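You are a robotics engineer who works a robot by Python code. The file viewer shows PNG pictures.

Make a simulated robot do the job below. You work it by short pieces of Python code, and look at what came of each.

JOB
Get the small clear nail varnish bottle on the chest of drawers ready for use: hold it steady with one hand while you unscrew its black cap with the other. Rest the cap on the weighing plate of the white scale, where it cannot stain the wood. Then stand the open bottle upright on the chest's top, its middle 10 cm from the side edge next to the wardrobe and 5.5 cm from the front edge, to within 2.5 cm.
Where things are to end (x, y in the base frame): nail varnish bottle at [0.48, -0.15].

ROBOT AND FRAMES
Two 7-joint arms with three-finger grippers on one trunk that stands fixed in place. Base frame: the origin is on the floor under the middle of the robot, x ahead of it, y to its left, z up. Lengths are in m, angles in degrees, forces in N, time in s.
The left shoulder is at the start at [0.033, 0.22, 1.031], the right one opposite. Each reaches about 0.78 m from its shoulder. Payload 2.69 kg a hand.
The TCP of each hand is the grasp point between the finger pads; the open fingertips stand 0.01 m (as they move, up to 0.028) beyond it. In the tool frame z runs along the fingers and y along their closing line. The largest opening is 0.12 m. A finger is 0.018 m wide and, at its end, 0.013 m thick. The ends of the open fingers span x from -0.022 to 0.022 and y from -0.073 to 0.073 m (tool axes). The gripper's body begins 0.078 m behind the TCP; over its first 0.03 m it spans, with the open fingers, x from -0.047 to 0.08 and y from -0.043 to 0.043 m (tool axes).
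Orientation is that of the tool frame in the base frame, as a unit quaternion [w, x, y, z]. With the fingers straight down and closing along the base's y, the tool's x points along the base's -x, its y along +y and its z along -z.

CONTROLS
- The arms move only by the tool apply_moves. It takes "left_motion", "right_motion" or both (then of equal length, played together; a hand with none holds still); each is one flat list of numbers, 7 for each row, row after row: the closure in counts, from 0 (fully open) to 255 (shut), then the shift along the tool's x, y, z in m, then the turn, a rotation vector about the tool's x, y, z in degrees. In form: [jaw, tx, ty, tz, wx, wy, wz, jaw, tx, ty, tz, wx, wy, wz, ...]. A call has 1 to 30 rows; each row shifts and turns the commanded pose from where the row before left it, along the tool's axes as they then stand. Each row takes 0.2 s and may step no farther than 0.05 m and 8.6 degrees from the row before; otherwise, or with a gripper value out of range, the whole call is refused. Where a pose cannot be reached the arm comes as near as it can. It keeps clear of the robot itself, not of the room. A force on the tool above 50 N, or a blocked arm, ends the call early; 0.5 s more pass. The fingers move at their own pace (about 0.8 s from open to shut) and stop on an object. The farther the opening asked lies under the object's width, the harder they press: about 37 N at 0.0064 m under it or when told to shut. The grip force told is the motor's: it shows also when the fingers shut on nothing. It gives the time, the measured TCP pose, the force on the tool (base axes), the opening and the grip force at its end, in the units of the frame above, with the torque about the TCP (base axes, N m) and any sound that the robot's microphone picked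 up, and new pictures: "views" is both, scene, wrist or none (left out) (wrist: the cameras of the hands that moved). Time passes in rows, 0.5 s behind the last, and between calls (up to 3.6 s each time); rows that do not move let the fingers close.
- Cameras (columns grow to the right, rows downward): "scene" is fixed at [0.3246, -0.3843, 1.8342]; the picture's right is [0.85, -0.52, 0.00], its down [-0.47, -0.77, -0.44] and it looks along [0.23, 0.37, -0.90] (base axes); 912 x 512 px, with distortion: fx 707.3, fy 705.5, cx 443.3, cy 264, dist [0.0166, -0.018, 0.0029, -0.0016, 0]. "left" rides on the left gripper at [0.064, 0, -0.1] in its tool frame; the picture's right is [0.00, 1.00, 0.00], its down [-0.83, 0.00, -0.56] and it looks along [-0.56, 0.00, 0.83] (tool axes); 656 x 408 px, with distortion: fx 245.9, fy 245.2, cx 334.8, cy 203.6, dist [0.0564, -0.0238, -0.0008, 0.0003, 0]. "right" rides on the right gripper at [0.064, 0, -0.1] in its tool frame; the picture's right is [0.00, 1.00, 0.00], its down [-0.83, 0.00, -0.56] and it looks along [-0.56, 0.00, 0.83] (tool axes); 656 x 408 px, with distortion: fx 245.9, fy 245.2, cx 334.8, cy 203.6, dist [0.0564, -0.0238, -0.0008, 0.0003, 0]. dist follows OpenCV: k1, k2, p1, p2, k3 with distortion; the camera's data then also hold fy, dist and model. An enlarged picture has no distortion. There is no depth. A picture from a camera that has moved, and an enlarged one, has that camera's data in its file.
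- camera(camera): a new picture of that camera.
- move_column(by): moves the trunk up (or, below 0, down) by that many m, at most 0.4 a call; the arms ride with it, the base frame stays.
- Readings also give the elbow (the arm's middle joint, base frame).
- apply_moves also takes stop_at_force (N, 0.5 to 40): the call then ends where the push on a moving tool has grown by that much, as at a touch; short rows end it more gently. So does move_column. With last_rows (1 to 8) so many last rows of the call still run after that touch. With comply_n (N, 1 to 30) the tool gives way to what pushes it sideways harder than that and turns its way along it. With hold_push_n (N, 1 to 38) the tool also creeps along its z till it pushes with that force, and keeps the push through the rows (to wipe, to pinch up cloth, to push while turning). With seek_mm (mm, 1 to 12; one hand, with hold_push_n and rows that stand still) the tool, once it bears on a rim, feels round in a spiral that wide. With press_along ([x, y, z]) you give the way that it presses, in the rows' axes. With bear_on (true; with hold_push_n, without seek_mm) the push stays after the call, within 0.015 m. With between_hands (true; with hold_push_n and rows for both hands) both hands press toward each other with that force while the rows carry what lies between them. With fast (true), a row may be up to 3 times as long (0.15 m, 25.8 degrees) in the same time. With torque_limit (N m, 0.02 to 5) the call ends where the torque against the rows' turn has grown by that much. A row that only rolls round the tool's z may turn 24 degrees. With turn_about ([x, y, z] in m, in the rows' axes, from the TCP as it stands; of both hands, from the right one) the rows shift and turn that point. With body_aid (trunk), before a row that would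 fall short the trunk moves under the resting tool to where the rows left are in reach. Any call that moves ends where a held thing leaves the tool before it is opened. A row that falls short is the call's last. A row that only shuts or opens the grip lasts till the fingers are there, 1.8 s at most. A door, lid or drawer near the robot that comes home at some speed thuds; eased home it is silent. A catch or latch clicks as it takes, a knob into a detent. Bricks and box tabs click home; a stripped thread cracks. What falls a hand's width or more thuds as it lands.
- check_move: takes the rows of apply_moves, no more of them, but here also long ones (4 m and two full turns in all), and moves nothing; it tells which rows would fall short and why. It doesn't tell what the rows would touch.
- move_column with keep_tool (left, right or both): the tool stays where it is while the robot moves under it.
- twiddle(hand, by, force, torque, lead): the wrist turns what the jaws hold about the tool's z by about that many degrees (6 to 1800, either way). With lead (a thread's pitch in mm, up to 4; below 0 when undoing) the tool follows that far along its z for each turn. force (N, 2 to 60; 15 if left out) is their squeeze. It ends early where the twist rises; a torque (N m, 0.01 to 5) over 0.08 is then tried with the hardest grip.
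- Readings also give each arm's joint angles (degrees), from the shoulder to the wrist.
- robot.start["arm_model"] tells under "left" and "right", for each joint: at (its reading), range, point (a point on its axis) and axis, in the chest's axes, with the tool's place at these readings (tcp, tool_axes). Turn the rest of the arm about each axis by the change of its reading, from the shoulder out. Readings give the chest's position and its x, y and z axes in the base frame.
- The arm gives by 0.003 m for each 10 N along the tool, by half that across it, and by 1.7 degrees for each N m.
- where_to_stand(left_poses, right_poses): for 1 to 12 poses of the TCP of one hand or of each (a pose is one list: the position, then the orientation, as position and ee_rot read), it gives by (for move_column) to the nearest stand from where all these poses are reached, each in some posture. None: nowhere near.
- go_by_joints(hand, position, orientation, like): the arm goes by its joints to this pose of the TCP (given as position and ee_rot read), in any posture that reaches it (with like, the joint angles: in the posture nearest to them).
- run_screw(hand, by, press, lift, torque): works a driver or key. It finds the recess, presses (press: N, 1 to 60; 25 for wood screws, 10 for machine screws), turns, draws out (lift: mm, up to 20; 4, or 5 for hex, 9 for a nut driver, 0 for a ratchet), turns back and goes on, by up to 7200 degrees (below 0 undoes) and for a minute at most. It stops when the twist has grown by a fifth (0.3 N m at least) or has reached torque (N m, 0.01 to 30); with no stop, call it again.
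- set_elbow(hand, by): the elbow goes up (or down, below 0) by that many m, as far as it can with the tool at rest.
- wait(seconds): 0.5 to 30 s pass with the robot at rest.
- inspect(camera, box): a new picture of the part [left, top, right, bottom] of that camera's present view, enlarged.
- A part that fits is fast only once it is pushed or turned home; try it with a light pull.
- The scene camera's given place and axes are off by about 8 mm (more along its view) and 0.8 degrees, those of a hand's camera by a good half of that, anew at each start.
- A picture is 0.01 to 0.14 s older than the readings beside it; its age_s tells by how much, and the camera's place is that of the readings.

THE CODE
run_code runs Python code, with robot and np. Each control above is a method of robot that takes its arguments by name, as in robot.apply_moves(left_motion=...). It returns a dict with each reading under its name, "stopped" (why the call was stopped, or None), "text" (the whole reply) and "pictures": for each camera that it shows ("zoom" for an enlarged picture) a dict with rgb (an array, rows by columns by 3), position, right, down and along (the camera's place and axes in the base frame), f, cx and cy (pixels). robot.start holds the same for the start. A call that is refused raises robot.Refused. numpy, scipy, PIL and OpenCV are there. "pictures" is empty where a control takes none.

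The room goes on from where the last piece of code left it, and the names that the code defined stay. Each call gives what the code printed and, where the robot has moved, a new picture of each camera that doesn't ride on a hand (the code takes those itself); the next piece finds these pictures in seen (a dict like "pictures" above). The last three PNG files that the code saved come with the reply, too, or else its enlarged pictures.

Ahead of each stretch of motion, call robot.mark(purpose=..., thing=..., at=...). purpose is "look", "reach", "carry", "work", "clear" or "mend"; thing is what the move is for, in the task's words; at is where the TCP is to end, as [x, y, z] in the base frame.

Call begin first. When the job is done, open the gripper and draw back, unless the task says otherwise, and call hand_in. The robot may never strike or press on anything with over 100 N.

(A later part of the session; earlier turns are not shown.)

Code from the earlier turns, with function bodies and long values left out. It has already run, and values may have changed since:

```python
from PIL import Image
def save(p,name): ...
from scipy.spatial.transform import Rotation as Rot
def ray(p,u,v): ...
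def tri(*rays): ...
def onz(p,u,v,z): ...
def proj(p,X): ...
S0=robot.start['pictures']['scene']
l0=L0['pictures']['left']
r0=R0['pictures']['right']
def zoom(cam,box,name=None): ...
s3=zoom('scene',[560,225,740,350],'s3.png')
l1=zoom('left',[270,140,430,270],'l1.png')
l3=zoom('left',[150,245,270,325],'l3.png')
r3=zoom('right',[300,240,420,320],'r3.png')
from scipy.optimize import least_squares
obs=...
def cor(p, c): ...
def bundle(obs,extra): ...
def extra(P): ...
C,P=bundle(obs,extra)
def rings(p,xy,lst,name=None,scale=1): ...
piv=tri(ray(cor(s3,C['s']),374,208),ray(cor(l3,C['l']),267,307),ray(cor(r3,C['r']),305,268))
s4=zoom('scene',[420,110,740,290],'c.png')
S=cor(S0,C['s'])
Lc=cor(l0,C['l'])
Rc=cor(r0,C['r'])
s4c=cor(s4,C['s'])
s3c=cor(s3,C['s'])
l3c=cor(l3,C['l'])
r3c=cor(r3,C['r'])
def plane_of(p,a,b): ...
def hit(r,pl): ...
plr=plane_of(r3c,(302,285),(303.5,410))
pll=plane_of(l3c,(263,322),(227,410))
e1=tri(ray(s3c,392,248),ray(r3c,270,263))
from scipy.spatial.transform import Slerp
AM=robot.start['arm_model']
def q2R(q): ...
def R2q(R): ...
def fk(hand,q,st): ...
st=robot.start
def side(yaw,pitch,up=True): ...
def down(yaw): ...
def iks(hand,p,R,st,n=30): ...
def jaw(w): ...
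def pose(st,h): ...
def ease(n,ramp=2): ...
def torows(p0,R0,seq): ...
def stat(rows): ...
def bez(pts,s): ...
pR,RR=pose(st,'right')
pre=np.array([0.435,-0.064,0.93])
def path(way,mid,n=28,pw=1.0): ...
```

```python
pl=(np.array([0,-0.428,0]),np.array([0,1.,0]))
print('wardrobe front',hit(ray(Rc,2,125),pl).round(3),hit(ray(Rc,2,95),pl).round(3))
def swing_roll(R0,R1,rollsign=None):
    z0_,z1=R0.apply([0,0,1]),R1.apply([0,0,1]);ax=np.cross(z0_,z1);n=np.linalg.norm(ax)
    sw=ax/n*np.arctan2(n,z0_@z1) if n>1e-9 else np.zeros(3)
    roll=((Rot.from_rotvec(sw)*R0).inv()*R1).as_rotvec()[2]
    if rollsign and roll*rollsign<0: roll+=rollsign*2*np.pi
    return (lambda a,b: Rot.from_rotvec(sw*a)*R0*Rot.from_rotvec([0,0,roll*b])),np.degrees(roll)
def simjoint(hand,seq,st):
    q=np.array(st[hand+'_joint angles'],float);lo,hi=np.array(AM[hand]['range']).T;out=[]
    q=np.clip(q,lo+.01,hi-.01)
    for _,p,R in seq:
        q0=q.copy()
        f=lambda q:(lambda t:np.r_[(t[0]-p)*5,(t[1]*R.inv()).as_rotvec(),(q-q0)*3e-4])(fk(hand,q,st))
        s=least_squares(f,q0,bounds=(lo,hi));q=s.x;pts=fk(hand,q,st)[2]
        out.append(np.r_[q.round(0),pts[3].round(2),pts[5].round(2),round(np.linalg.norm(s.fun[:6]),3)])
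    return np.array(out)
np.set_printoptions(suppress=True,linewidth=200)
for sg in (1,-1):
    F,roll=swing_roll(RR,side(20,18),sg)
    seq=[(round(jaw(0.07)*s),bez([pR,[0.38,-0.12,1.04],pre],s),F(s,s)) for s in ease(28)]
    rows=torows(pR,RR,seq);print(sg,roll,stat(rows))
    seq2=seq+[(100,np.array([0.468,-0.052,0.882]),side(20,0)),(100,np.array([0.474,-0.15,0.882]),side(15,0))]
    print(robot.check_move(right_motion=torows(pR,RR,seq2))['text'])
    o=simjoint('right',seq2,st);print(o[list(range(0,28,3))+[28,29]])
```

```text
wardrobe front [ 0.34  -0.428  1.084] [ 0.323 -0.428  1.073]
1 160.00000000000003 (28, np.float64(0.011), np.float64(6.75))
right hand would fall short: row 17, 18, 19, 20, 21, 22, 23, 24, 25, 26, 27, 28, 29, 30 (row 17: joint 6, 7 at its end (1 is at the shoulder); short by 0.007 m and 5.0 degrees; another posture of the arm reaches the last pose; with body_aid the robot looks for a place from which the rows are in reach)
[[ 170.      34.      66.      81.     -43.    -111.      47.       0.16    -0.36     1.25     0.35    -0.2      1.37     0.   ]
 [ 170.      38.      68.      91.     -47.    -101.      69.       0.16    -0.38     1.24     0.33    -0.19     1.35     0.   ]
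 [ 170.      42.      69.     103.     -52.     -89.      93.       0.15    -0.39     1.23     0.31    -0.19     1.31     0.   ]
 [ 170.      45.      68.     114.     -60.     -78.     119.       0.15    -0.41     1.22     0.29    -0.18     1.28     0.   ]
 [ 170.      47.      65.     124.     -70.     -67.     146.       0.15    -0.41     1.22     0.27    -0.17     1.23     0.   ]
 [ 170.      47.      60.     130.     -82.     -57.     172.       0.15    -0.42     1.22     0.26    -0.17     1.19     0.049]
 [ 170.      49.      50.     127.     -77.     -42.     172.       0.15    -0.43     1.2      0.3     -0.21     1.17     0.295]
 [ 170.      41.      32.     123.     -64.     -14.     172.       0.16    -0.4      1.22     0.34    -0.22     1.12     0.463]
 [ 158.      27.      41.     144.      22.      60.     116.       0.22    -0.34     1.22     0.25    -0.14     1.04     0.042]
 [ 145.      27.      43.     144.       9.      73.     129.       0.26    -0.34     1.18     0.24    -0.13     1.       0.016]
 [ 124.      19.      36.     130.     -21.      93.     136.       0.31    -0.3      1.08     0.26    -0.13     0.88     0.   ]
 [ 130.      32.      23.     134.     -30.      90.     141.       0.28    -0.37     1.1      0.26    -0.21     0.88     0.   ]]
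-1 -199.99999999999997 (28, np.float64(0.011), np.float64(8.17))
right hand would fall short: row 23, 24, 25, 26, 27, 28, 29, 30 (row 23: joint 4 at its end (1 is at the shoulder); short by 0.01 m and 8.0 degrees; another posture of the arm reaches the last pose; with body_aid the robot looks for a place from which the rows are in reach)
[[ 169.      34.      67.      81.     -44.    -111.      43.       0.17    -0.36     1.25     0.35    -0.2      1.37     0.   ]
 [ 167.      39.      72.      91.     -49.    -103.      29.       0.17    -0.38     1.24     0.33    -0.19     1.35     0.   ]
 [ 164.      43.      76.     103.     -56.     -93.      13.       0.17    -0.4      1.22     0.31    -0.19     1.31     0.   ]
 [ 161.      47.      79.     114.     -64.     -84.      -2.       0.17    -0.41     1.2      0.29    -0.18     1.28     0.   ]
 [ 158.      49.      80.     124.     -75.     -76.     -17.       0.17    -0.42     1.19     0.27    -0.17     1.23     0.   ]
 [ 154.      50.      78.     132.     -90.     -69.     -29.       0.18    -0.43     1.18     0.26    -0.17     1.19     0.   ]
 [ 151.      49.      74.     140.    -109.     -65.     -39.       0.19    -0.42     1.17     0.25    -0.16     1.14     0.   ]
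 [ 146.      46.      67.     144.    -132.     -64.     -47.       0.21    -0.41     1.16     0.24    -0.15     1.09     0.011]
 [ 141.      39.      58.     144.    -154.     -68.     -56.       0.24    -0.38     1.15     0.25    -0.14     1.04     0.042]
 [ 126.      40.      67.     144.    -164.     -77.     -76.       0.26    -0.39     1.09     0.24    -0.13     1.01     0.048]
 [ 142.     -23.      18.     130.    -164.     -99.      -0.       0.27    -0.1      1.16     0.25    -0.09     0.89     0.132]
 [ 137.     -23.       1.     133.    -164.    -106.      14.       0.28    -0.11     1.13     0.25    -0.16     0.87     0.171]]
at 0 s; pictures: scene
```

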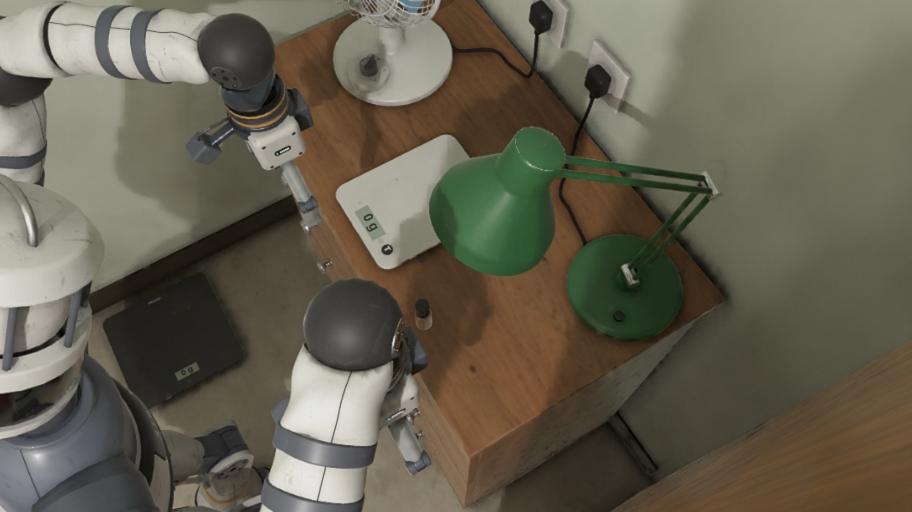

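```python
def iknear(hand,p,R,like,st,w=3e-4):
    lo,hi=np.array(AM[hand]['range']).T;like=np.array(like,float)
    f=lambda q:(lambda t:np.r_[(t[0]-p)*5,(t[1]*R.inv()).as_rotvec(),(q-like)*w*0.3])(fk(hand,q,st))
    s=least_squares(f,np.clip(like,lo+.1,hi-.1),bounds=(lo,hi));return s.x,np.linalg.norm(s.fun[:6])
o=simjoint('right',path(-1,[0.38,-0.13,1.04])+seq2[-2:],st);print(o[list(range(0,28,3))+[28,29]])
print(robot.check_move(right_motion=torows(pR,RR,path(-1,[0.38,-0.13,1.04])+seq2[-2:]))['text'])
q0=np.array(st['right_joint angles'])
pre=np.array([0.43,-0.066,0.91]);Rpre=side(20,10)
for like in ([60,38,105,138,-20,55,80],[90,38,75,138,-20,70,100]):
    q1,e=iknear('right',pre,Rpre,like,st);print(q1.round(0),e)
    for s in np.linspace(0,1,11):
        t,R,pts=fk('right',q0+(q1-q0)*s,st);print(round(s,1),t.round(3),R.apply([0,0,1]).round(2),R.apply([1,0,0]).round(2),pts[5].round(2),pts[3].round(2))
```

```text
[[ 169.      33.      67.      79.     -43.    -113.      42.       0.17    -0.36     1.25     0.36    -0.2      1.37     0.   ]
 [ 164.      28.      66.      76.     -42.    -115.      23.       0.19    -0.33     1.25     0.39    -0.17     1.35     0.   ]
 [ 162.      20.      60.      75.     -41.    -115.      -2.       0.21    -0.3      1.25     0.41    -0.12     1.31     0.   ]
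 [ 159.      13.      61.      77.     -48.    -115.     -20.       0.22    -0.26     1.25     0.41    -0.07     1.28     0.   ]
 [ 158.      10.      64.      86.     -58.    -111.     -34.       0.23    -0.24     1.24     0.38    -0.02     1.23     0.   ]
 [ 158.       8.      66.      99.     -70.    -104.     -43.       0.23    -0.23     1.25     0.33     0.01     1.19     0.   ]
 [ 158.       9.      66.     115.     -85.     -96.     -47.       0.23    -0.24     1.25     0.28     0.01     1.14     0.   ]
 [ 157.      12.      62.     131.    -107.     -87.     -46.       0.23    -0.25     1.24     0.24    -0.03     1.09     0.   ]
 [ 153.      18.      51.     143.    -142.     -80.     -45.       0.25    -0.29     1.22     0.23    -0.09     1.04     0.   ]
 [ 129.      38.      63.     144.    -164.     -76.     -73.       0.26    -0.38     1.11     0.24    -0.13     1.01     0.049]
 [ 142.     -23.      18.     130.    -164.     -99.      -0.       0.27    -0.1      1.16     0.25    -0.09     0.89     0.132]
 [ 137.     -23.       1.     133.    -164.    -106.      14.       0.28    -0.11     1.13     0.25    -0.16     0.87     0.171]]
right hand would fall short: row 27, 28, 29, 30 (row 27: joint 4 at its end (1 is at the shoulder); short by 0.006 m and 6.0 degrees; another posture of the arm reaches the last pose; with body_aid the robot looks for a place from which the rows are in reach)
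[ 67.  44. 108. 144. -12.  75.  71.] 0.013500164816669047
0.0 [ 0.352 -0.202  1.154] [ 0.  0. -1.] [-1.  0. -0.] [ 0.35 -0.2   1.37] [ 0.17 -0.36  1.25]
0.1 [ 0.384 -0.127  1.097] [-0.    0.25 -0.97] [-1.   -0.06 -0.01] [ 0.38 -0.18  1.31] [ 0.2  -0.36  1.22]
0.2 [ 0.393 -0.053  1.057] [-0.04  0.51 -0.86] [-1.   -0.06  0.01] [ 0.4  -0.16  1.25] [ 0.23 -0.37  1.19]
0.3 [0.39  0.012 1.036] [-0.07  0.73 -0.67] [-1.   -0.02  0.08] [ 0.41 -0.15  1.18] [ 0.25 -0.37  1.15]
0.4 [0.386 0.059 1.033] [-0.05  0.9  -0.43] [-0.98  0.04  0.21] [ 0.4  -0.14  1.13] [ 0.27 -0.37  1.12]
0.5 [0.39  0.086 1.038] [ 0.04  0.98 -0.19] [-0.92  0.11  0.38] [ 0.38 -0.13  1.08] [ 0.27 -0.38  1.07]
0.6 [0.403 0.089 1.041] [0.21 0.98 0.02] [-0.8   0.16  0.58] [ 0.36 -0.13  1.04] [ 0.27 -0.38  1.03]
0.7 [0.422 0.072 1.033] [0.42 0.9  0.13] [-0.62  0.18  0.77] [ 0.33 -0.13  1.  ] [ 0.27 -0.39  0.99]
0.8 [0.439 0.038 1.007] [0.65 0.75 0.13] [-0.38  0.17  0.91] [ 0.3  -0.13  0.98] [ 0.25 -0.39  0.95]
0.9 [ 0.446 -0.009  0.964] [0.83 0.56 0.02] [-0.11  0.12  0.99] [ 0.26 -0.13  0.96] [ 0.24 -0.4   0.92]
1.0 [ 0.432 -0.065  0.909] [ 0.93  0.34 -0.17] [0.16 0.06 0.99] [ 0.23 -0.14  0.95] [ 0.21 -0.4   0.89]
[ 98.  45.  76. 144. -12.  80.  95.] 0.013438569089647929
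0.0 [ 0.352 -0.202  1.154] [ 0.  0. -1.] [-1.  0. -0.] [ 0.35 -0.2   1.37] [ 0.17 -0.36  1.25]
0.1 [ 0.386 -0.137  1.103] [ 0.03  0.23 -0.97] [-1.    0.02 -0.03] [ 0.38 -0.19  1.32] [ 0.19 -0.36  1.23]
0.2 [ 0.404 -0.072  1.065] [ 0.04  0.47 -0.88] [-1.    0.08 -0.  ] [ 0.4  -0.17  1.26] [ 0.21 -0.37  1.21]
0.3 [ 0.411 -0.014  1.04 ] [ 0.05  0.68 -0.74] [-0.98  0.16  0.09] [ 0.4  -0.16  1.2 ] [ 0.23 -0.37  1.18]
0.4 [0.414 0.031 1.027] [ 0.08  0.83 -0.54] [-0.94  0.25  0.24] [ 0.4  -0.15  1.15] [ 0.24 -0.38  1.16]
0.5 [0.419 0.059 1.021] [ 0.17  0.92 -0.34] [-0.85  0.31  0.43] [ 0.38 -0.14  1.1 ] [ 0.26 -0.38  1.13]
0.6 [0.428 0.068 1.015] [ 0.31  0.94 -0.17] [-0.7   0.34  0.63] [ 0.36 -0.14  1.05] [ 0.26 -0.39  1.1 ]
0.7 [0.439 0.057 1.003] [ 0.48  0.87 -0.05] [-0.5   0.32  0.8 ] [ 0.33 -0.14  1.01] [ 0.27 -0.39  1.07]
0.8 [0.447 0.03  0.98 ] [ 0.67  0.74 -0.01] [-0.27  0.26  0.93] [ 0.3  -0.13  0.98] [ 0.27 -0.4   1.04]
0.9 [ 0.447 -0.012  0.948] [ 0.83  0.56 -0.06] [-0.04  0.17  0.98] [ 0.26 -0.14  0.96] [ 0.26 -0.4   1.01]
1.0 [ 0.432 -0.065  0.909] [ 0.93  0.34 -0.17] [0.16 0.06 0.99] [ 0.23 -0.14  0.95] [ 0.25 -0.41  0.99]
at 0 s; pictures: scene
```

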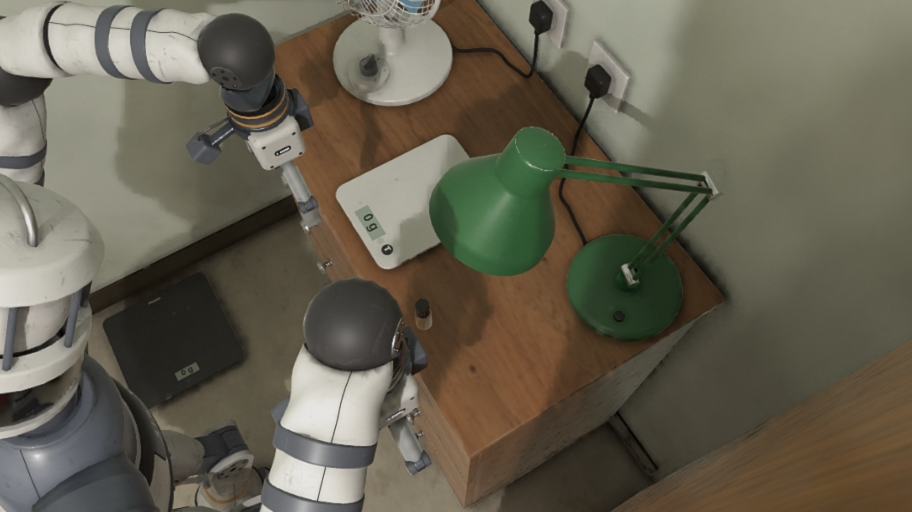

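```python
B=np.array([0.4777,-0.0484]);ZT=0.857
Rpre=side(35,10);pre=np.array([0.432,-0.08,0.905])
Rg=side(20,0);pg=np.r_[B,ZT+0.025]-0.012*Rg.apply([0,0,1])
Rh=side(28,0);ph=np.array([0.45,0.04,ZT+0.055])-0.012*Rh.apply([0,0,1])
pf=np.array([0.484,-0.15,ZT+0.025])-0.012*Rg.apply([0,0,1])
tail=[(100,pg,Rg),(100,ph,Rh),(100,pf,Rg)]
cands={}
for like in ([70,42,100,138,-20,55,75],[100,42,75,138,-20,70,100]):
    q1,e=iknear('right',pre,Rpre,like,st);print(q1.round(0),e)
    ss=np.linspace(0,1,13)
    def res(x):
        c=[q0,x[:7],x[7:],q1];r=[];prev=None
        for s in ss:
            q=bez(c,s);t,R,pts=fk('right',q,st)
            if prev is not None:
                r+=list((t-prev[0])*25)+list((R*prev[1].inv()).as_rotvec()*2)+list(np.radians(q-prev[2])*1.0)
            r+=[max(0,q[3]-138)*.2,max(0,t[1]+0.07)*30,max(0,t[0]-0.44)*30]
            prev=(t,R,q)
        return np.array(r)
    s=least_squares(res,np.r_[q0+(q1-q0)/3,q0+(q1-q0)*2/3],max_nfev=40,x_scale=10)
    c=[q0,s.x[:7],s.x[7:],q1]
    u=np.linspace(0,1,201);T=[fk('right',bez(c,a),st) for a in u]
    L=np.r_[0,np.cumsum([np.hypot((T[i+1][1]*T[i][1].inv()).magnitude(),4*np.linalg.norm(T[i+1][0]-T[i][0])) for i in range(200)])];L/=L[-1]
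    seq=[]
    for e_ in ease(28):
        a=np.interp(e_,L,u);t,R,pts=fk('right',bez(c,a),st);seq.append((round(jaw(0.07)*min(1,e_*1.5)),t,R))
    seq[-1]=(seq[-1][0],pre,Rpre)
    for a in np.linspace(0,1,9):
        t,R,pts=fk('right',bez(c,a),st);print(bez(c,a).round(0),t.round(3),R.apply([0,0,1]).round(2),R.apply([1,0,0]).round(2),pts[5].round(2),pts[3].round(2))
    rows=torows(pR,RR,seq);print(stat(rows))
    print(robot.check_move(right_motion=torows(pR,RR,seq[:-2]+seq[-1:]+tail))['text'])
    print(simjoint('right',seq+tail,st)[list(range(0,28,3))+[28,29,30]])
    cands[like[0]]=seq
```

```text
[ 75.  61. 103. 141.  -7.  44.  77.] 2.6260413541556697e-05
[ 170.   33.   66.   79.  -43. -112.   44.] [ 0.352 -0.202  1.154] [ 0.  0. -1.] [-1.  0. -0.] [ 0.35 -0.2   1.37] [ 0.17 -0.36  1.25]
[ 162.   44.   71.   84.  -38. -101.   56.] [ 0.364 -0.186  1.124] [-0.03  0.33 -0.94] [-0.98  0.16  0.08] [ 0.37 -0.26  1.33] [ 0.17 -0.4   1.21]
[153.  54.  74.  92. -33. -87.  65.] [ 0.375 -0.171  1.091] [-0.04  0.61 -0.79] [-0.92  0.28  0.26] [ 0.38 -0.3   1.27] [ 0.17 -0.44  1.16]
[143.  64.  76. 101. -29. -70.  71.] [ 0.385 -0.155  1.056] [ 0.    0.81 -0.59] [-0.81  0.35  0.47] [ 0.38 -0.33  1.19] [ 0.16 -0.47  1.11]
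[131.  71.  78. 110. -25. -52.  74.] [ 0.395 -0.138  1.024] [ 0.11  0.92 -0.38] [-0.66  0.36  0.66] [ 0.37 -0.34  1.11] [ 0.15 -0.49  1.07]
[118.  76.  81. 120. -21. -31.  76.] [ 0.406 -0.122  0.994] [ 0.28  0.93 -0.22] [-0.49  0.34  0.81] [ 0.34 -0.33  1.04] [ 0.13 -0.49  1.04]
[105.  76.  85. 129. -17.  -8.  77.] [ 0.418 -0.108  0.965] [ 0.48  0.87 -0.13] [-0.29  0.3   0.91] [ 0.31 -0.3   0.99] [ 0.13 -0.5   1.02]
[ 90.  72.  92. 136. -12.  17.  77.] [ 0.428 -0.094  0.935] [ 0.66  0.74 -0.11] [-0.09  0.23  0.97] [ 0.28 -0.26  0.96] [ 0.15 -0.49  1.  ]
[ 75.  61. 103. 141.  -7.  44.  77.] [ 0.432 -0.08   0.905] [ 0.81  0.56 -0.17] [0.14 0.1  0.98] [ 0.25 -0.2   0.94] [ 0.17 -0.46  0.95]
(28, np.float64(0.0118), np.float64(6.2))
every row is in reach
[[ 169.      34.      66.      79.     -42.    -111.      45.       0.17    -0.36     1.25     0.35    -0.21     1.37     0.   ]
 [ 166.      41.      66.      83.     -36.    -101.      53.       0.17    -0.39     1.23     0.37    -0.25     1.34     0.   ]
 [ 162.      50.      65.      90.     -31.     -89.      59.       0.17    -0.43     1.19     0.38    -0.29     1.29     0.   ]
 [ 156.      58.      63.      97.     -25.     -75.      64.       0.16    -0.45     1.15     0.39    -0.32     1.22     0.   ]
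 [ 150.      66.      61.     105.     -20.     -60.      67.       0.15    -0.47     1.12     0.38    -0.34     1.15     0.   ]
 [ 143.      71.      59.     114.     -14.     -42.      67.       0.14    -0.49     1.09     0.36    -0.34     1.08     0.   ]
 [ 133.      75.      60.     123.      -4.     -22.      62.       0.13    -0.49     1.06     0.33    -0.32     1.02     0.   ]
 [  98.      75.      89.     132.       5.       1.      56.       0.13    -0.49     1.01     0.3     -0.28     0.98     0.001]
 [  78.      68.     103.     138.      -6.      27.      71.       0.15    -0.48     0.97     0.27    -0.24     0.95     0.   ]
 [  74.      61.     104.     141.      -6.      44.      76.       0.17    -0.46     0.94     0.25    -0.2      0.94     0.   ]
 [  62.      41.     103.     130.     -34.      63.      82.       0.2     -0.39     0.87     0.26    -0.13     0.88     0.   ]
 [  68.      29.     101.     131.     -28.      67.      74.       0.24    -0.33     0.86     0.24    -0.07     0.91     0.   ]
 [  61.      63.     106.     133.     -38.      48.      97.       0.14    -0.47     0.92     0.27    -0.23     0.88     0.001]]
[104.  61.  70. 141. -17.  48.  98.] 3.192206523661532e-05
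[ 170.   33.   66.   79.  -43. -112.   44.] [ 0.352 -0.202  1.154] [ 0.  0. -1.] [-1.  0. -0.] [ 0.35 -0.2   1.37] [ 0.17 -0.36  1.25]
[ 165.   42.   67.   85.  -37. -100.   57.] [ 0.364 -0.185  1.124] [-0.01  0.31 -0.95] [-0.98  0.19  0.08] [ 0.37 -0.25  1.33] [ 0.17 -0.4   1.22]
[160.  52.  66.  93. -32. -85.  66.] [ 0.375 -0.17   1.091] [-0.01  0.56 -0.83] [-0.91  0.34  0.24] [ 0.38 -0.29  1.27] [ 0.17 -0.43  1.18]
[153.  61.  65. 102. -29. -69.  73.] [ 0.385 -0.155  1.057] [ 0.03  0.75 -0.66] [-0.79  0.42  0.45] [ 0.38 -0.32  1.2 ] [ 0.16 -0.46  1.14]
[146.  68.  64. 111. -26. -51.  79.] [ 0.395 -0.137  1.024] [ 0.13  0.87 -0.47] [-0.63  0.44  0.64] [ 0.37 -0.33  1.13] [ 0.14 -0.48  1.1 ]
[138.  73.  63. 120. -24. -31.  83.] [ 0.407 -0.12   0.994] [ 0.29  0.9  -0.32] [-0.44  0.42  0.79] [ 0.34 -0.32  1.06] [ 0.13 -0.49  1.07]
[128.  74.  63. 129. -22.  -8.  88.] [ 0.419 -0.105  0.965] [ 0.47  0.86 -0.21] [-0.24  0.35  0.9 ] [ 0.32 -0.29  1.01] [ 0.14 -0.49  1.06]
[117.  70.  66. 136. -20.  18.  92.] [ 0.429 -0.093  0.935] [ 0.65  0.74 -0.17] [-0.04  0.25  0.97] [ 0.29 -0.26  0.97] [ 0.16 -0.48  1.04]
[104.  61.  70. 141. -17.  48.  98.] [ 0.432 -0.08   0.905] [ 0.81  0.56 -0.17] [0.14 0.1  0.98] [ 0.25 -0.2   0.94] [ 0.2  -0.46  1.01]
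(28, np.float64(0.0119), np.float64(6.08))
every row is in reach
[[ 169.      34.      66.      79.     -42.    -111.      46.       0.17    -0.36     1.25     0.35    -0.21     1.37     0.   ]
 [ 167.      41.      65.      84.     -37.    -101.      54.       0.17    -0.39     1.23     0.36    -0.25     1.34     0.   ]
 [ 163.      49.      64.      90.     -32.     -88.      63.       0.16    -0.42     1.2      0.38    -0.28     1.29     0.   ]
 [ 159.      57.      62.      98.     -28.     -75.      69.       0.16    -0.45     1.16     0.38    -0.31     1.23     0.   ]
 [ 154.      64.      59.     107.     -25.     -59.      74.       0.15    -0.47     1.13     0.37    -0.33     1.16     0.   ]
 [ 148.      70.      56.     115.     -21.     -41.      78.       0.14    -0.48     1.1      0.36    -0.33     1.1      0.   ]
 [ 141.      72.      55.     124.     -16.     -21.      79.       0.13    -0.49     1.08     0.33    -0.31     1.04     0.   ]
 [ 123.      73.      65.     132.     -11.       2.      79.       0.14    -0.49     1.05     0.3     -0.28     0.99     0.   ]
 [ 108.      68.      72.     138.     -16.      28.      90.       0.17    -0.48     1.02     0.27    -0.24     0.96     0.   ]
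 [ 101.      61.      74.     141.     -16.      47.      96.       0.2     -0.46     1.       0.25    -0.2      0.94     0.   ]
 [  87.      41.      76.     130.     -33.      74.     100.       0.25    -0.39     0.94     0.26    -0.13     0.88     0.   ]
 [  90.      28.      79.     131.     -26.      77.      94.       0.29    -0.33     0.94     0.24    -0.07     0.91     0.   ]
 [  89.      63.      75.     133.     -41.      57.     110.       0.18    -0.47     0.97     0.27    -0.23     0.88     0.001]]
at 0 s; pictures: scene
```

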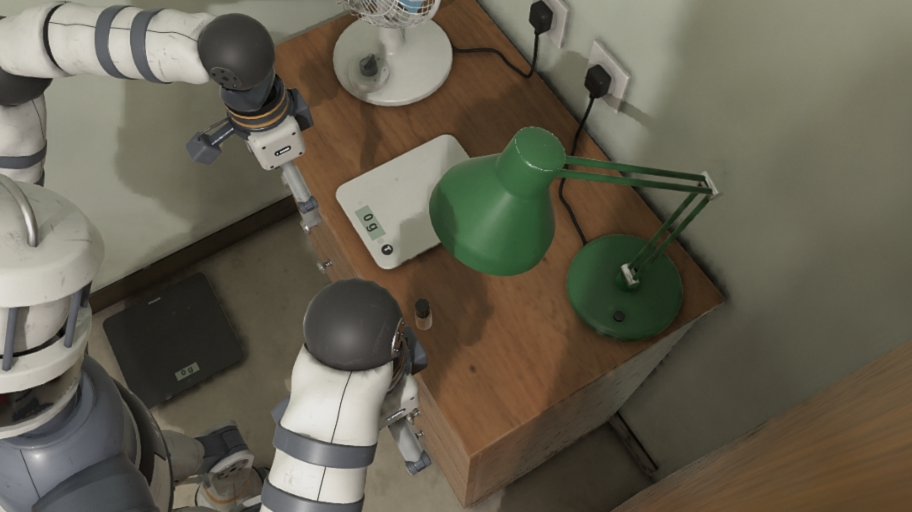

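```python
WC=np.array([0.32,-0.425])
def wdist(pts):
    d=[]
    for a in np.linspace(0,1,9):
        p=pts[3]*(1-a)+pts[5]*a; d.append(np.hypot(max(0,WC[0]-p[0]),max(0,p[1]-WC[1])))
    return min(d)
q1,e=iknear('right',pre,Rpre,[75,42,95,138,-20,55,75],st)
def res(x):
    c=[q0,x[:7],x[7:],q1];r=[];prev=None
    for s in ss:
        q=bez(c,s);t,R,pts=fk('right',q,st)
        if prev is not None:
            r+=list((t-prev[0])*18)+list((R*prev[1].inv()).as_rotvec()*2)+list(np.radians(q-prev[2])*1.0)
        r+=[max(0,q[3]-139)*.2,max(0,t[1]+0.06)*30,max(0,t[0]-0.44)*30,max(0,0.095-wdist(pts))*60]
        prev=(t,R,q)
    return np.array(r)
s=least_squares(res,np.r_[q0+(q1-q0)/3,q0+(q1-q0)*2/3],max_nfev=40,x_scale=10)
c=[q0,s.x[:7],s.x[7:],q1]
T=[fk('right',bez(c,a),st) for a in u]
L=np.r_[0,np.cumsum([np.hypot((T[i+1][1]*T[i][1].inv()).magnitude(),4*np.linalg.norm(T[i+1][0]-T[i][0])) for i in range(200)])];L/=L[-1]
seq=[]
for e_ in ease(26):
    a=np.interp(e_,L,u);t,R,pts=fk('right',bez(c,a),st);seq.append((round(jaw(0.06)*min(1,e_*1.5)),t,R))
seq[-1]=(seq[-1][0],pre,Rpre)
for a in np.linspace(0,1,9):
    t,R,pts=fk('right',bez(c,a),st);print(bez(c,a).round(0),t.round(3),R.apply([0,0,1]).round(2),pts[5].round(2),pts[3].round(2),round(wdist(pts),3))
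rows=torows(pR,RR,seq);print(stat(rows))
print(robot.check_move(right_motion=torows(pR,RR,seq+tail))['text'])
o=simjoint('right',seq+tail,st);print(o[::2]);print([round(wdist(fk('right',r[:7],st)[2]),3) for r in o])
```

```text
[ 170.   33.   66.   79.  -43. -112.   44.] [ 0.352 -0.202  1.154] [ 0.  0. -1.] [ 0.35 -0.2   1.37] [ 0.17 -0.36  1.25] 0.151
[171.  46.  66.  95. -41. -92.  60.] [ 0.355 -0.18   1.123] [ 0.13  0.28 -0.95] [ 0.33 -0.24  1.33] [ 0.14 -0.41  1.22] 0.131
[169.  57.  63. 108. -40. -73.  72.] [ 0.361 -0.157  1.088] [ 0.19  0.53 -0.83] [ 0.32 -0.27  1.27] [ 0.13 -0.45  1.18] 0.112
[164.  65.  59. 117. -39. -55.  80.] [ 0.369 -0.134  1.054] [ 0.23  0.72 -0.65] [ 0.32 -0.29  1.2 ] [ 0.13 -0.47  1.14] 0.097
[155.  71.  57. 125. -37. -36.  85.] [ 0.379 -0.115  1.023] [ 0.28  0.84 -0.46] [ 0.32 -0.3   1.12] [ 0.12 -0.49  1.11] 0.093
[143.  74.  57. 130. -34. -17.  87.] [ 0.393 -0.102  0.995] [ 0.38  0.88 -0.28] [ 0.31 -0.3   1.06] [ 0.13 -0.49  1.08] 0.097
[126.  74.  63. 135. -29.   2.  87.] [ 0.41  -0.094  0.966] [ 0.53  0.83 -0.16] [ 0.29 -0.28  1.  ] [ 0.14 -0.49  1.05] 0.108
[105.  70.  76. 138. -21.  23.  84.] [ 0.425 -0.087  0.936] [ 0.68  0.72 -0.12] [ 0.28 -0.25  0.96] [ 0.16 -0.48  1.02] 0.119
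[ 79.  62.  98. 141.  -8.  45.  80.] [ 0.432 -0.08   0.905] [ 0.81  0.56 -0.17] [ 0.25 -0.2   0.94] [ 0.18 -0.46  0.96] 0.127
(26, np.float64(0.0135), np.float64(6.89))
every row is in reach
[[ 170.      34.      66.      81.     -43.    -110.      46.       0.16    -0.36     1.25     0.35    -0.21     1.37     0.   ]
 [ 170.      41.      68.      89.     -42.    -100.      55.       0.15    -0.39     1.23     0.33    -0.23     1.35     0.   ]
 [ 170.      49.      67.      99.     -41.     -88.      64.       0.14    -0.42     1.21     0.32    -0.25     1.32     0.   ]
 [ 168.      56.      66.     107.     -41.     -76.      72.       0.14    -0.45     1.18     0.32    -0.27     1.28     0.   ]
 [ 165.      62.      64.     113.     -41.     -64.      77.       0.13    -0.46     1.16     0.32    -0.29     1.23     0.   ]
 [ 161.      67.      61.     119.     -40.     -52.      82.       0.13    -0.48     1.13     0.32    -0.3      1.18     0.   ]
 [ 156.      71.      59.     124.     -38.     -39.      85.       0.12    -0.49     1.11     0.32    -0.3      1.14     0.   ]
 [ 149.      73.      56.     128.     -36.     -26.      86.       0.12    -0.49     1.09     0.31    -0.3      1.09     0.   ]
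 [ 141.      74.      57.     131.     -31.     -13.      85.       0.13    -0.49     1.07     0.31    -0.29     1.04     0.   ]
 [ 127.      74.      63.     134.     -29.       1.      86.       0.14    -0.49     1.05     0.29    -0.28     1.       0.   ]
 [ 117.      71.      65.     137.     -29.      17.      91.       0.15    -0.49     1.04     0.28    -0.26     0.97     0.   ]
 [ 112.      65.      66.     139.     -25.      34.      96.       0.18    -0.47     1.03     0.27    -0.23     0.95     0.   ]
 [ 108.      61.      66.     141.     -20.      46.      99.       0.2     -0.46     1.02     0.26    -0.21     0.94     0.   ]
 [  93.      40.      70.     130.     -32.      76.     104.       0.26    -0.39     0.96     0.26    -0.13     0.88     0.   ]
 [  95.      62.      68.     133.     -41.      59.     113.       0.18    -0.47     0.98     0.27    -0.23     0.88     0.001]]
[np.float64(0.151), np.float64(0.144), np.float64(0.138), np.float64(0.131), np.float64(0.126), np.float64(0.118), np.float64(0.115), np.float64(0.107), np.float64(0.102), np.float64(0.096), np.float64(0.095), np.float64(0.092), np.float64(0.094), np.float64(0.093), np.float64(0.094), np.float64(0.098), np.float64(0.098), np.float64(0.103), np.float64(0.106), np.float64(0.113), np.float64(0.116), np.float64(0.118), np.float64(0.115), np.float64(0.113), np.float64(0.112), np.float64(0.109), np.float64(0.07), np.float64(0.1), np.float64(0.116)]
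at 0 s; pictures: scene
```

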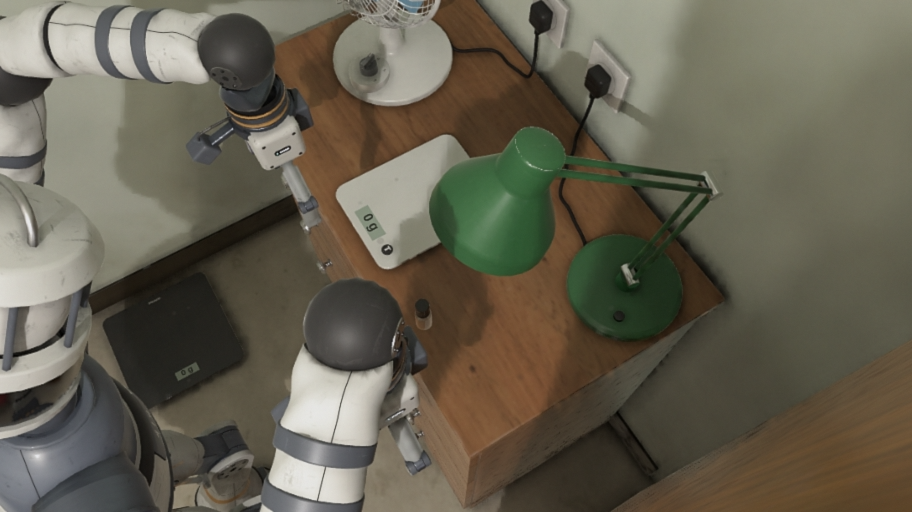

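```python
ft={}
for cam in ('left','right'):
    ft[cam,'thumb']=zoom(cam,[120,160,280,290]); ft[cam,'two']=zoom(cam,[420,135,600,300])
robot.mark(purpose='reach',thing='nail varnish bottle',at=[float(v) for v in pg])
st=robot.apply_moves(right_motion=rows,views='wrist');print(st['text'])
rA=st['pictures']['right'];stA=st;save(rA,'a.png')
uv=proj(rA,np.r_[B,0.89])[0];print(uv)
rAz=zoom('right',[uv[0]-110,uv[1]-70,uv[0]+110,uv[1]+70],'b.png')
```

```text
time: 5.7
left_position: [0.3885, 0.1141, 1.1067]
left_ee_rot: [0.001, 0.0, 1.0, 0.0]
left_force: [0.2, 0.8, 0.1]
left_torque: [-0.02, 0.0, -0.02]
left_grip_width: 0.1199
left_gripper_force: 0.0
left_joint angles: [169.2, 17.2, 54.2, 76.1, -33.6, -97.1, 43.4]
left_elbow: [0.1877, 0.2863, 1.2741]
right_position: [0.4331, -0.0796, 0.907]
right_ee_rot: [-0.196, 0.73, 0.229, 0.613]
right_force: [-0.7, 0.4, 0.4]
right_torque: [0.0, 0.01, 0.01]
right_grip_width: 0.0593
right_gripper_force: 0.1
right_joint angles: [121.0, 55.8, 52.3, 141.6, -22.8, 51.3, 110.9]
right_elbow: [0.2176, -0.4479, 1.0538]
right joints allow a turn about the tool's z of: [130.0, -250.0]
trunk travel left (down, up): [-0.396, 0.042]
chest position: [0.015, -0.0002, 1.0363]
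chest axes: [[0.9487, 0.0, -0.3162], [0.0, 1.0, 0.0], [0.3162, 0.0, 0.9487]]
[333.6640232  163.03032528]
at 6 s; pictures: scene, a.png, b.png
```

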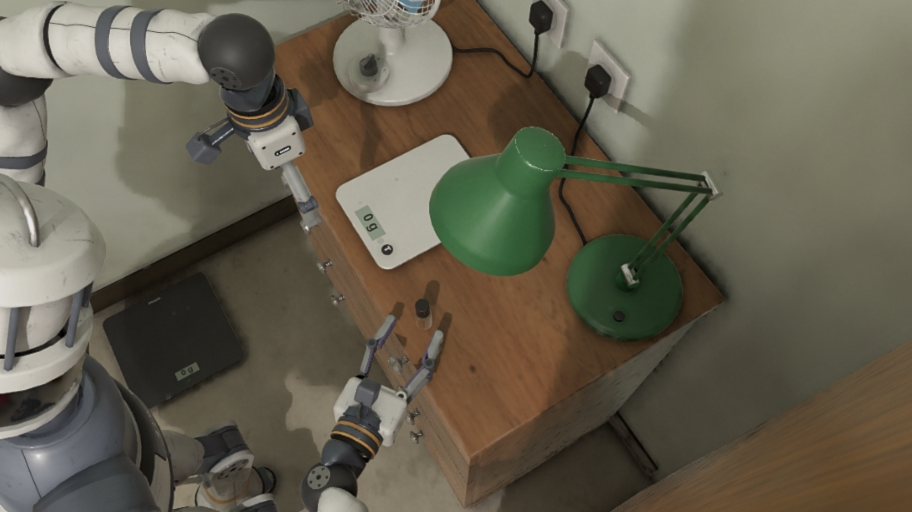

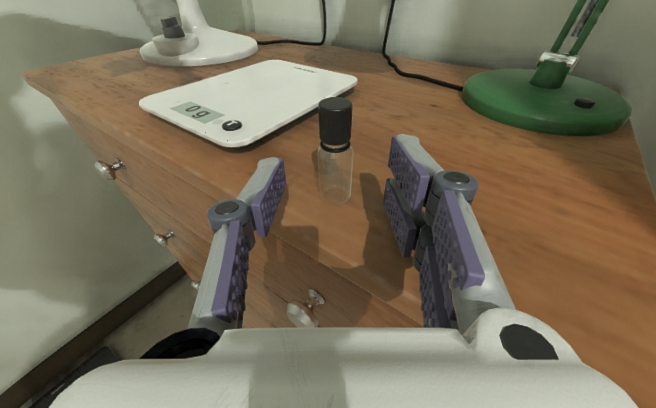

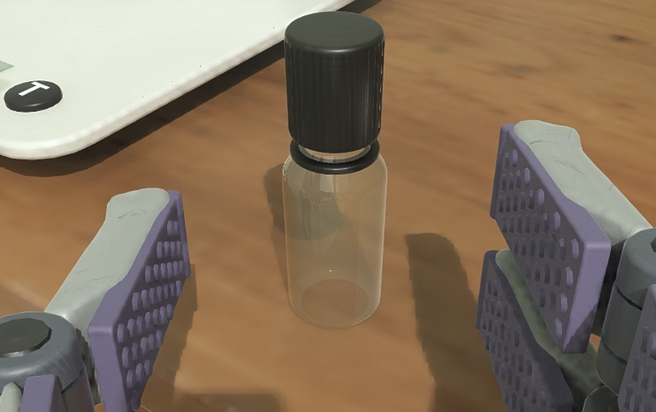

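```python
e1=zoom('scene',[0,0,200,200],'a.png')
print(proj(cor(e1,C['s']),st['left_elbow']),e1['f'],(np.array(st['left_elbow'])-e1['position'])@e1['along'])
rA1=zoom('right',[150,75,270,150],'b.png')
rA2=zoom('right',[450,50,650,175],'c.png')
```

```text
[[ 95.85281488 149.99978211]] 1812.1 0.7217324300000001
at 6 s; pictures: a.png, b.png, c.png
```

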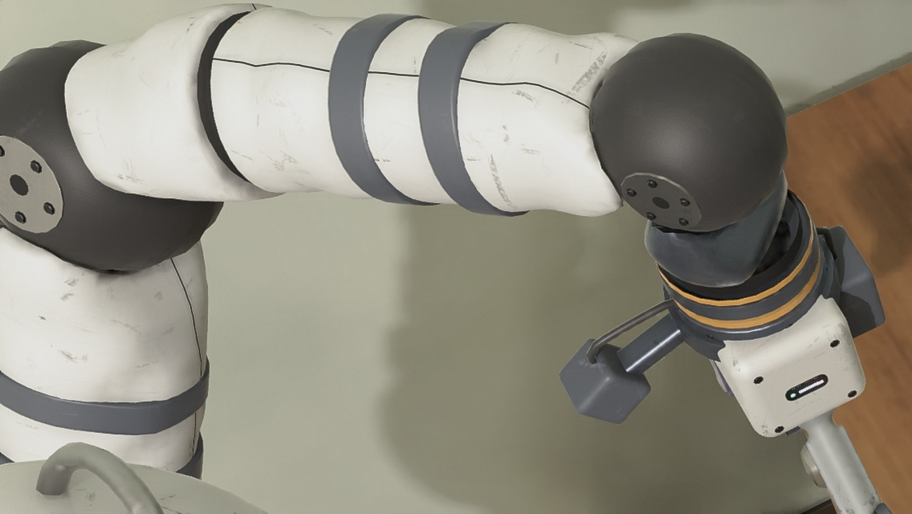

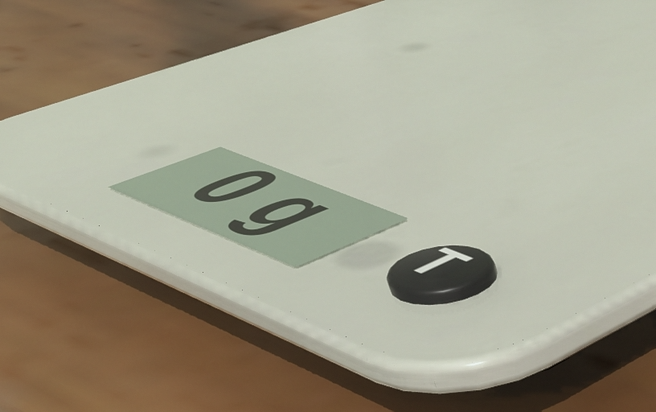

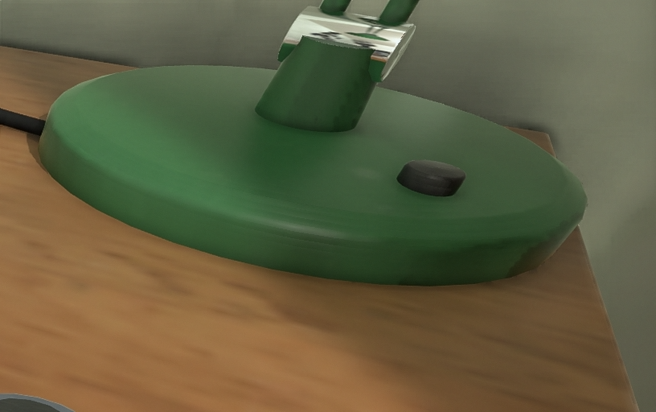

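```python
obs['d1'].append(('r',rA1,108,187));obs['d2'].append(('r',rA1,220,147));obs['d3'].append(('r',rA1,298,268));obs['d4'].append(('r',rA1,409,218))
obs['spot'].append(('r',rA1,414,47));obs['btn'].append(('r',rA2,434,171));obs['bcorner'].append(('r',rA2,549,132));obs['cord'].append(('r',rA2,44,127))
obs['captop'].append(('r',rAz,334,32));obs['base'].append(('r',rAz,334.5,293))
known=[]  # (cam id, picture, state, hand, x, side, u, v)
for x,sd,u_,v_ in ((0.0085,-1,180,192),(-0.0085,-1,190,275),(0.0215,1,502,125),(0.0045,1,491,216),(-0.0045,1,485,251),(-0.0215,1,476,326)):
    known.append(('r',rAz,stA,'right',x,sd,u_,v_))
def bundle2(obs,extra,known):
    names=list(obs)
    X0=np.array([tri(*[ray(p,u,v) for _,p,u,v in obs[n]])[0] for n in names])
    def unpack(x): return dict(zip('slr',x[:18].reshape(3,6))),dict(zip(names,x[19:].reshape(-1,3))),x[18]
    def res(x,lab=None):
        C,P,zt=unpack(x);r=[]
        for n in names:
            for c,p,u,v in obs[n]:
                q=cor(p,C[c]); e=(proj(q,P[n])[0]-[u,v])/p['f']
                d=np.linalg.norm(P[n]-p['position'])
                r+=list(e/np.hypot(0.0006 if c=='s' else 0.0013,0.0004/d))
                if lab is not None: lab+=[n+c]*2
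        for c,p,s_,h,xx,sd,u,v in known:
            t,R=pose(s_,h);X=t+R.apply([xx,sd*s_[h+'_grip_width']/2,zt])
            d=np.linalg.norm(X-p['position'])
            r+=list((proj(cor(p,C[c]),X)[0]-[u,v])/p['f']*d/0.0007)
            if lab is not None: lab+=['tip'+c]*2
        r+=[(zt-0.024)/0.002]
        r+=list(C['s']/np.array([.006,.006,.01,.01,.01,.01]))
        for c in 'lr': r+=list(C[c]/np.array([.003,.003,.004,.005,.005,.005]))
        r+=extra(P)
        return np.array(r)
    s=least_squares(res,np.r_[np.zeros(18),0.024,X0.ravel()],x_scale=0.01,loss='soft_l1',f_scale=2)
    C,P,zt=unpack(s.x); cov=np.linalg.inv(s.jac.T@s.jac); sd=np.sqrt(np.diag(cov))[19:].reshape(-1,3)
    lab=[];r=res(s.x,lab);print('cost',s.cost,len(s.fun),'tip',zt,[(l,round(v,1)) for l,v in zip(lab,r) if abs(v)>2])
    for c in C: print(c,C[c][:3].round(4),np.degrees(C[c][3:]).round(2))
    for n,e in zip(names,sd): print(n,P[n].round(4),e.round(4))
    return C,P
C,P=bundle2(obs,extra,[])
C,P=bundle2(obs,extra,known)
zt_=P['knot1'][2]
rings(cor(rAz,C['r']),P['captop'][:2],[(zt_+0.002,0.0115),(zt_+0.038,0.0122),(zt_+0.0455,0.0102),(zt_+0.049,0.0100),(P['captop'][2]-0.001,0.0097)],'a.png');
```

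```text
cost 10.883958979335056 116 tip 0.024 []
s [-0.0015  0.001  -0.005 ] [-0.5  -0.85 -0.33]
l [-0.0032 -0.0007  0.0039] [ 0.04 -0.06  0.06]
r [-0.0001  0.0022 -0.0019] [0.04 0.15 0.2 ]
corner [ 0.4349 -0.2484  0.8589] [0.0021 0.0009 0.0025]
d1 [0.4748 0.1605 0.8759] [0.0021 0.0013 0.0024]
d2 [0.4988 0.1606 0.8762] [0.0021 0.0013 0.0025]
d3 [0.475  0.1002 0.8759] [0.002  0.0012 0.0024]
d4 [0.4989 0.1002 0.8762] [0.0021 0.0012 0.0024]
spot [0.5607 0.1781 0.8759] [0.0023 0.0014 0.0025]
btn [ 0.7206 -0.1941  0.8825] [0.0025 0.0009 0.0024]
knot1 [ 0.5015 -0.1469  0.8596] [0.0021 0.0008 0.0024]
knot2 [ 0.6883 -0.056   0.8592] [0.0024 0.0009 0.0025]
cord [ 0.7537 -0.0715  0.8633] [0.0026 0.001  0.0025]
bcorner [ 0.8808 -0.2489  0.859 ] [0.0031 0.0011 0.0025]
captop [ 0.4776 -0.0502  0.9293] [0.002  0.0008 0.0023]
base [ 0.4776 -0.0503  0.8605] [0.002  0.0008 0.0024]
knobR [ 0.4435 -0.0518  0.7492] [0.0021 0.001  0.003 ]
cost 16.232841588729592 128 tip 0.02357107790346662 []
s [-0.0017  0.0014 -0.0073] [-0.49 -0.92 -0.22]
l [-0.003  -0.0007  0.0011] [ 0.08 -0.14  0.12]
r [-0.002   0.002  -0.0044] [0.1 0.3 0.3]
corner [ 0.4325 -0.2487  0.8612] [0.001  0.0007 0.0015]
d1 [0.4731 0.1602 0.8782] [0.0012 0.0011 0.0011]
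d2 [0.497  0.1603 0.8785] [0.0012 0.0012 0.0011]
d3 [0.4732 0.1    0.8782] [0.0011 0.001  0.0011]
d4 [0.497  0.0999 0.8785] [0.0012 0.001  0.0011]
spot [0.5589 0.1777 0.8782] [0.0014 0.0013 0.0012]
btn [ 0.7181 -0.1947  0.8848] [0.0017 0.0007 0.0011]
knot1 [ 0.4993 -0.1474  0.8619] [0.0011 0.0006 0.0013]
knot2 [ 0.6861 -0.0567  0.8615] [0.0016 0.0007 0.0013]
cord [ 0.7513 -0.0722  0.8657] [0.0019 0.0007 0.0013]
bcorner [ 0.8776 -0.2498  0.8615] [0.0024 0.001  0.0013]
captop [ 0.4755 -0.0504  0.9314] [0.001  0.0006 0.0009]
base [ 0.4754 -0.0505  0.8629] [0.001  0.0006 0.0012]
knobR [ 0.4414 -0.0521  0.7516] [0.0012 0.0009 0.0021]
at 6 s; pictures: a.png
```

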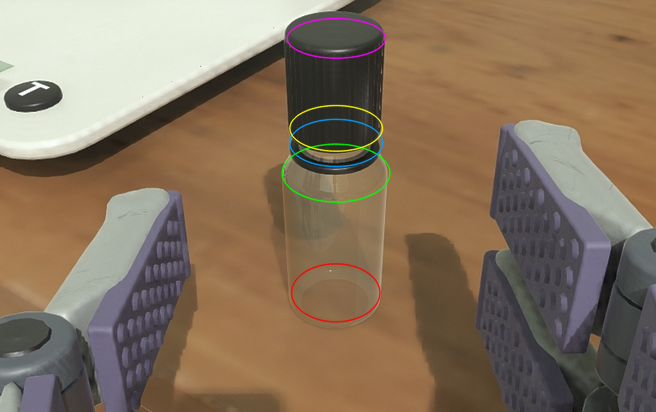

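```python
B=np.array([0.4757,-0.0504]);ZT=0.861
Rg=side(23,0);pg=np.r_[B,ZT+0.0255]-0.011*Rg.apply([0,0,1])
robot.mark(purpose='reach',thing='nail varnish bottle',at=[float(v) for v in pg])
st=robot.set_elbow(hand='right',by=-0.13)
def show(st,hs=('left','right')):
    print('t',st['time'],'stopped',st['stopped'])
    for h in hs: print(h,*[(k[len(h)+1:],st[k]) for k in st if k.startswith(h)])
    for k in st:
        if not k.startswith(('left','right')) and k not in('time','stopped','text','pictures','chest axes','chest position','trunk travel left (down, up)'): print(k,st[k])
show(st,['right'])
p0,R0_=pose(st,'right');sl=Slerp([0,1],Rot.concatenate([R0_,Rg]))
mid=pg-0.025*Rg.apply([0,0,1])+[0,0,0.003]
seq=[(jaw(0.06)+round((jaw(0.045)-jaw(0.06))*s),bez([p0,mid,pg],s),sl(min(1,s*1.15))) for s in ease(7)]
rows=torows(p0,R0_,seq);ck=robot.check_move(right_motion=rows)['text'];print(stat(rows),ck)
if 'every row' in ck and st['stopped'] is None:
    st=robot.apply_moves(right_motion=rows,views='wrist');show(st,['right']);print('goal',pg,R2q(Rg))
    stB=st;rB=st['pictures']['right'];save(rB,'a.png')
    rBz=zoom('right',[200,90,470,290],'b.png')
    sB=zoom('scene',[340,270,500,400],'c.png')
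```

```text
t 7.4 stopped None
right ('position', [0.4334, -0.0797, 0.9053]) ('ee_rot', [-0.196, 0.731, 0.231, 0.612]) ('force', [-0.1, 0.4, 0.3]) ('torque', [0.03, -0.01, -0.01]) ('grip_width', 0.0593) ('gripper_force', 0.1) ('joint angles', [66.9, 59.9, 111.7, 141.2, -3.1, 43.8, 70.9]) ('elbow', [0.1641, -0.4594, 0.9308])
(7, np.float64(0.0092), np.float64(3.65)) every row is in reach
t 9.3 stopped None
right ('position', [0.4666, -0.0535, 0.8872]) ('ee_rot', [-0.138, 0.692, 0.141, 0.694]) ('force', [0.4, 0.1, 0.0]) ('torque', [0.03, 0.01, -0.01]) ('grip_width', 0.0455) ('gripper_force', 0.1) ('joint angles', [56.0, 42.2, 111.9, 131.2, -31.3, 55.7, 76.7]) ('elbow', [0.186, -0.396, 0.8542]) ("joints allow a turn about the tool's z of", [140.0, -350.0])
goal [ 0.46557445 -0.05469804  0.8865    ] [-0.140974418377555, 0.6929114036896131, 0.140974418377555, 0.6929114036896131]
at 9 s; pictures: scene, a.png, b.png, c.png
```

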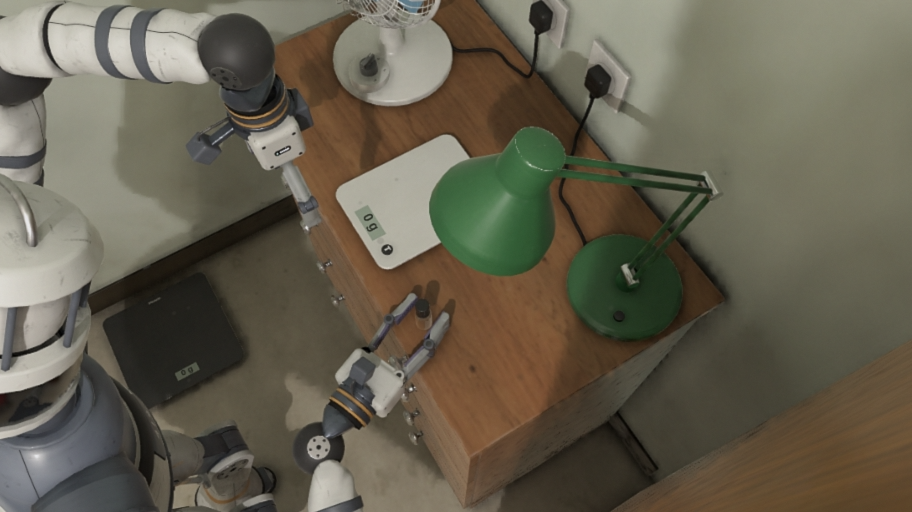

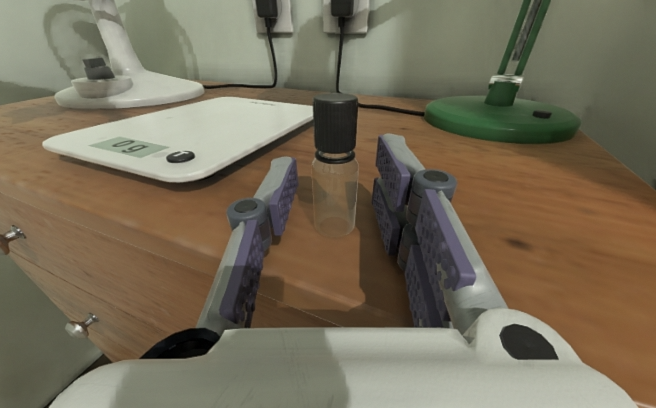

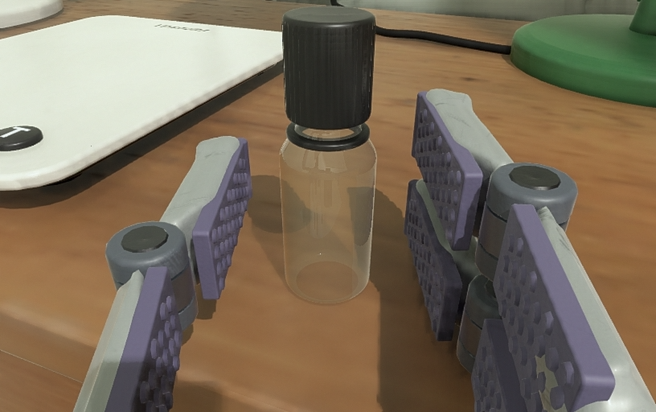

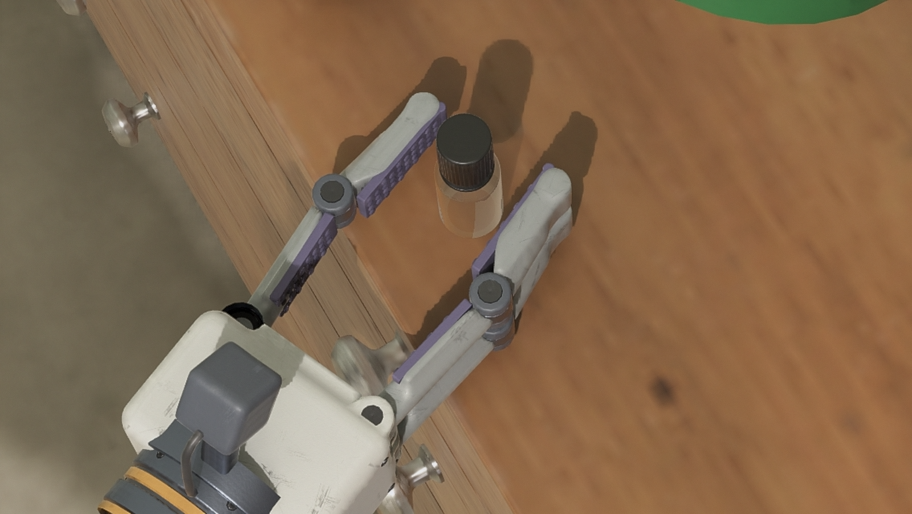

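```python
rBz2=zoom('right',[290,85,380,175])
rBz3=zoom('right',[290,160,380,250])
lst=[(0.8615,0.0108),(0.899,0.0118),(0.906,0.0102),(0.911,0.0100),(0.9305,0.0098)]
a=rings(cor(rBz2,C['r']),B,lst);b=rings(cor(rBz3,C['r']),B,lst)
Image.fromarray(np.hstack([a,b])).save('a.png')
Image.fromarray(np.hstack([rBz2['rgb'],rBz3['rgb']])).save('b.png')
t,R=pose(st,'right');print(R.inv().apply(np.r_[B,0.886]-t))
```

```text
[-0.00122168  0.0006567   0.00958834]
at 9 s; pictures: a.png, b.png
```

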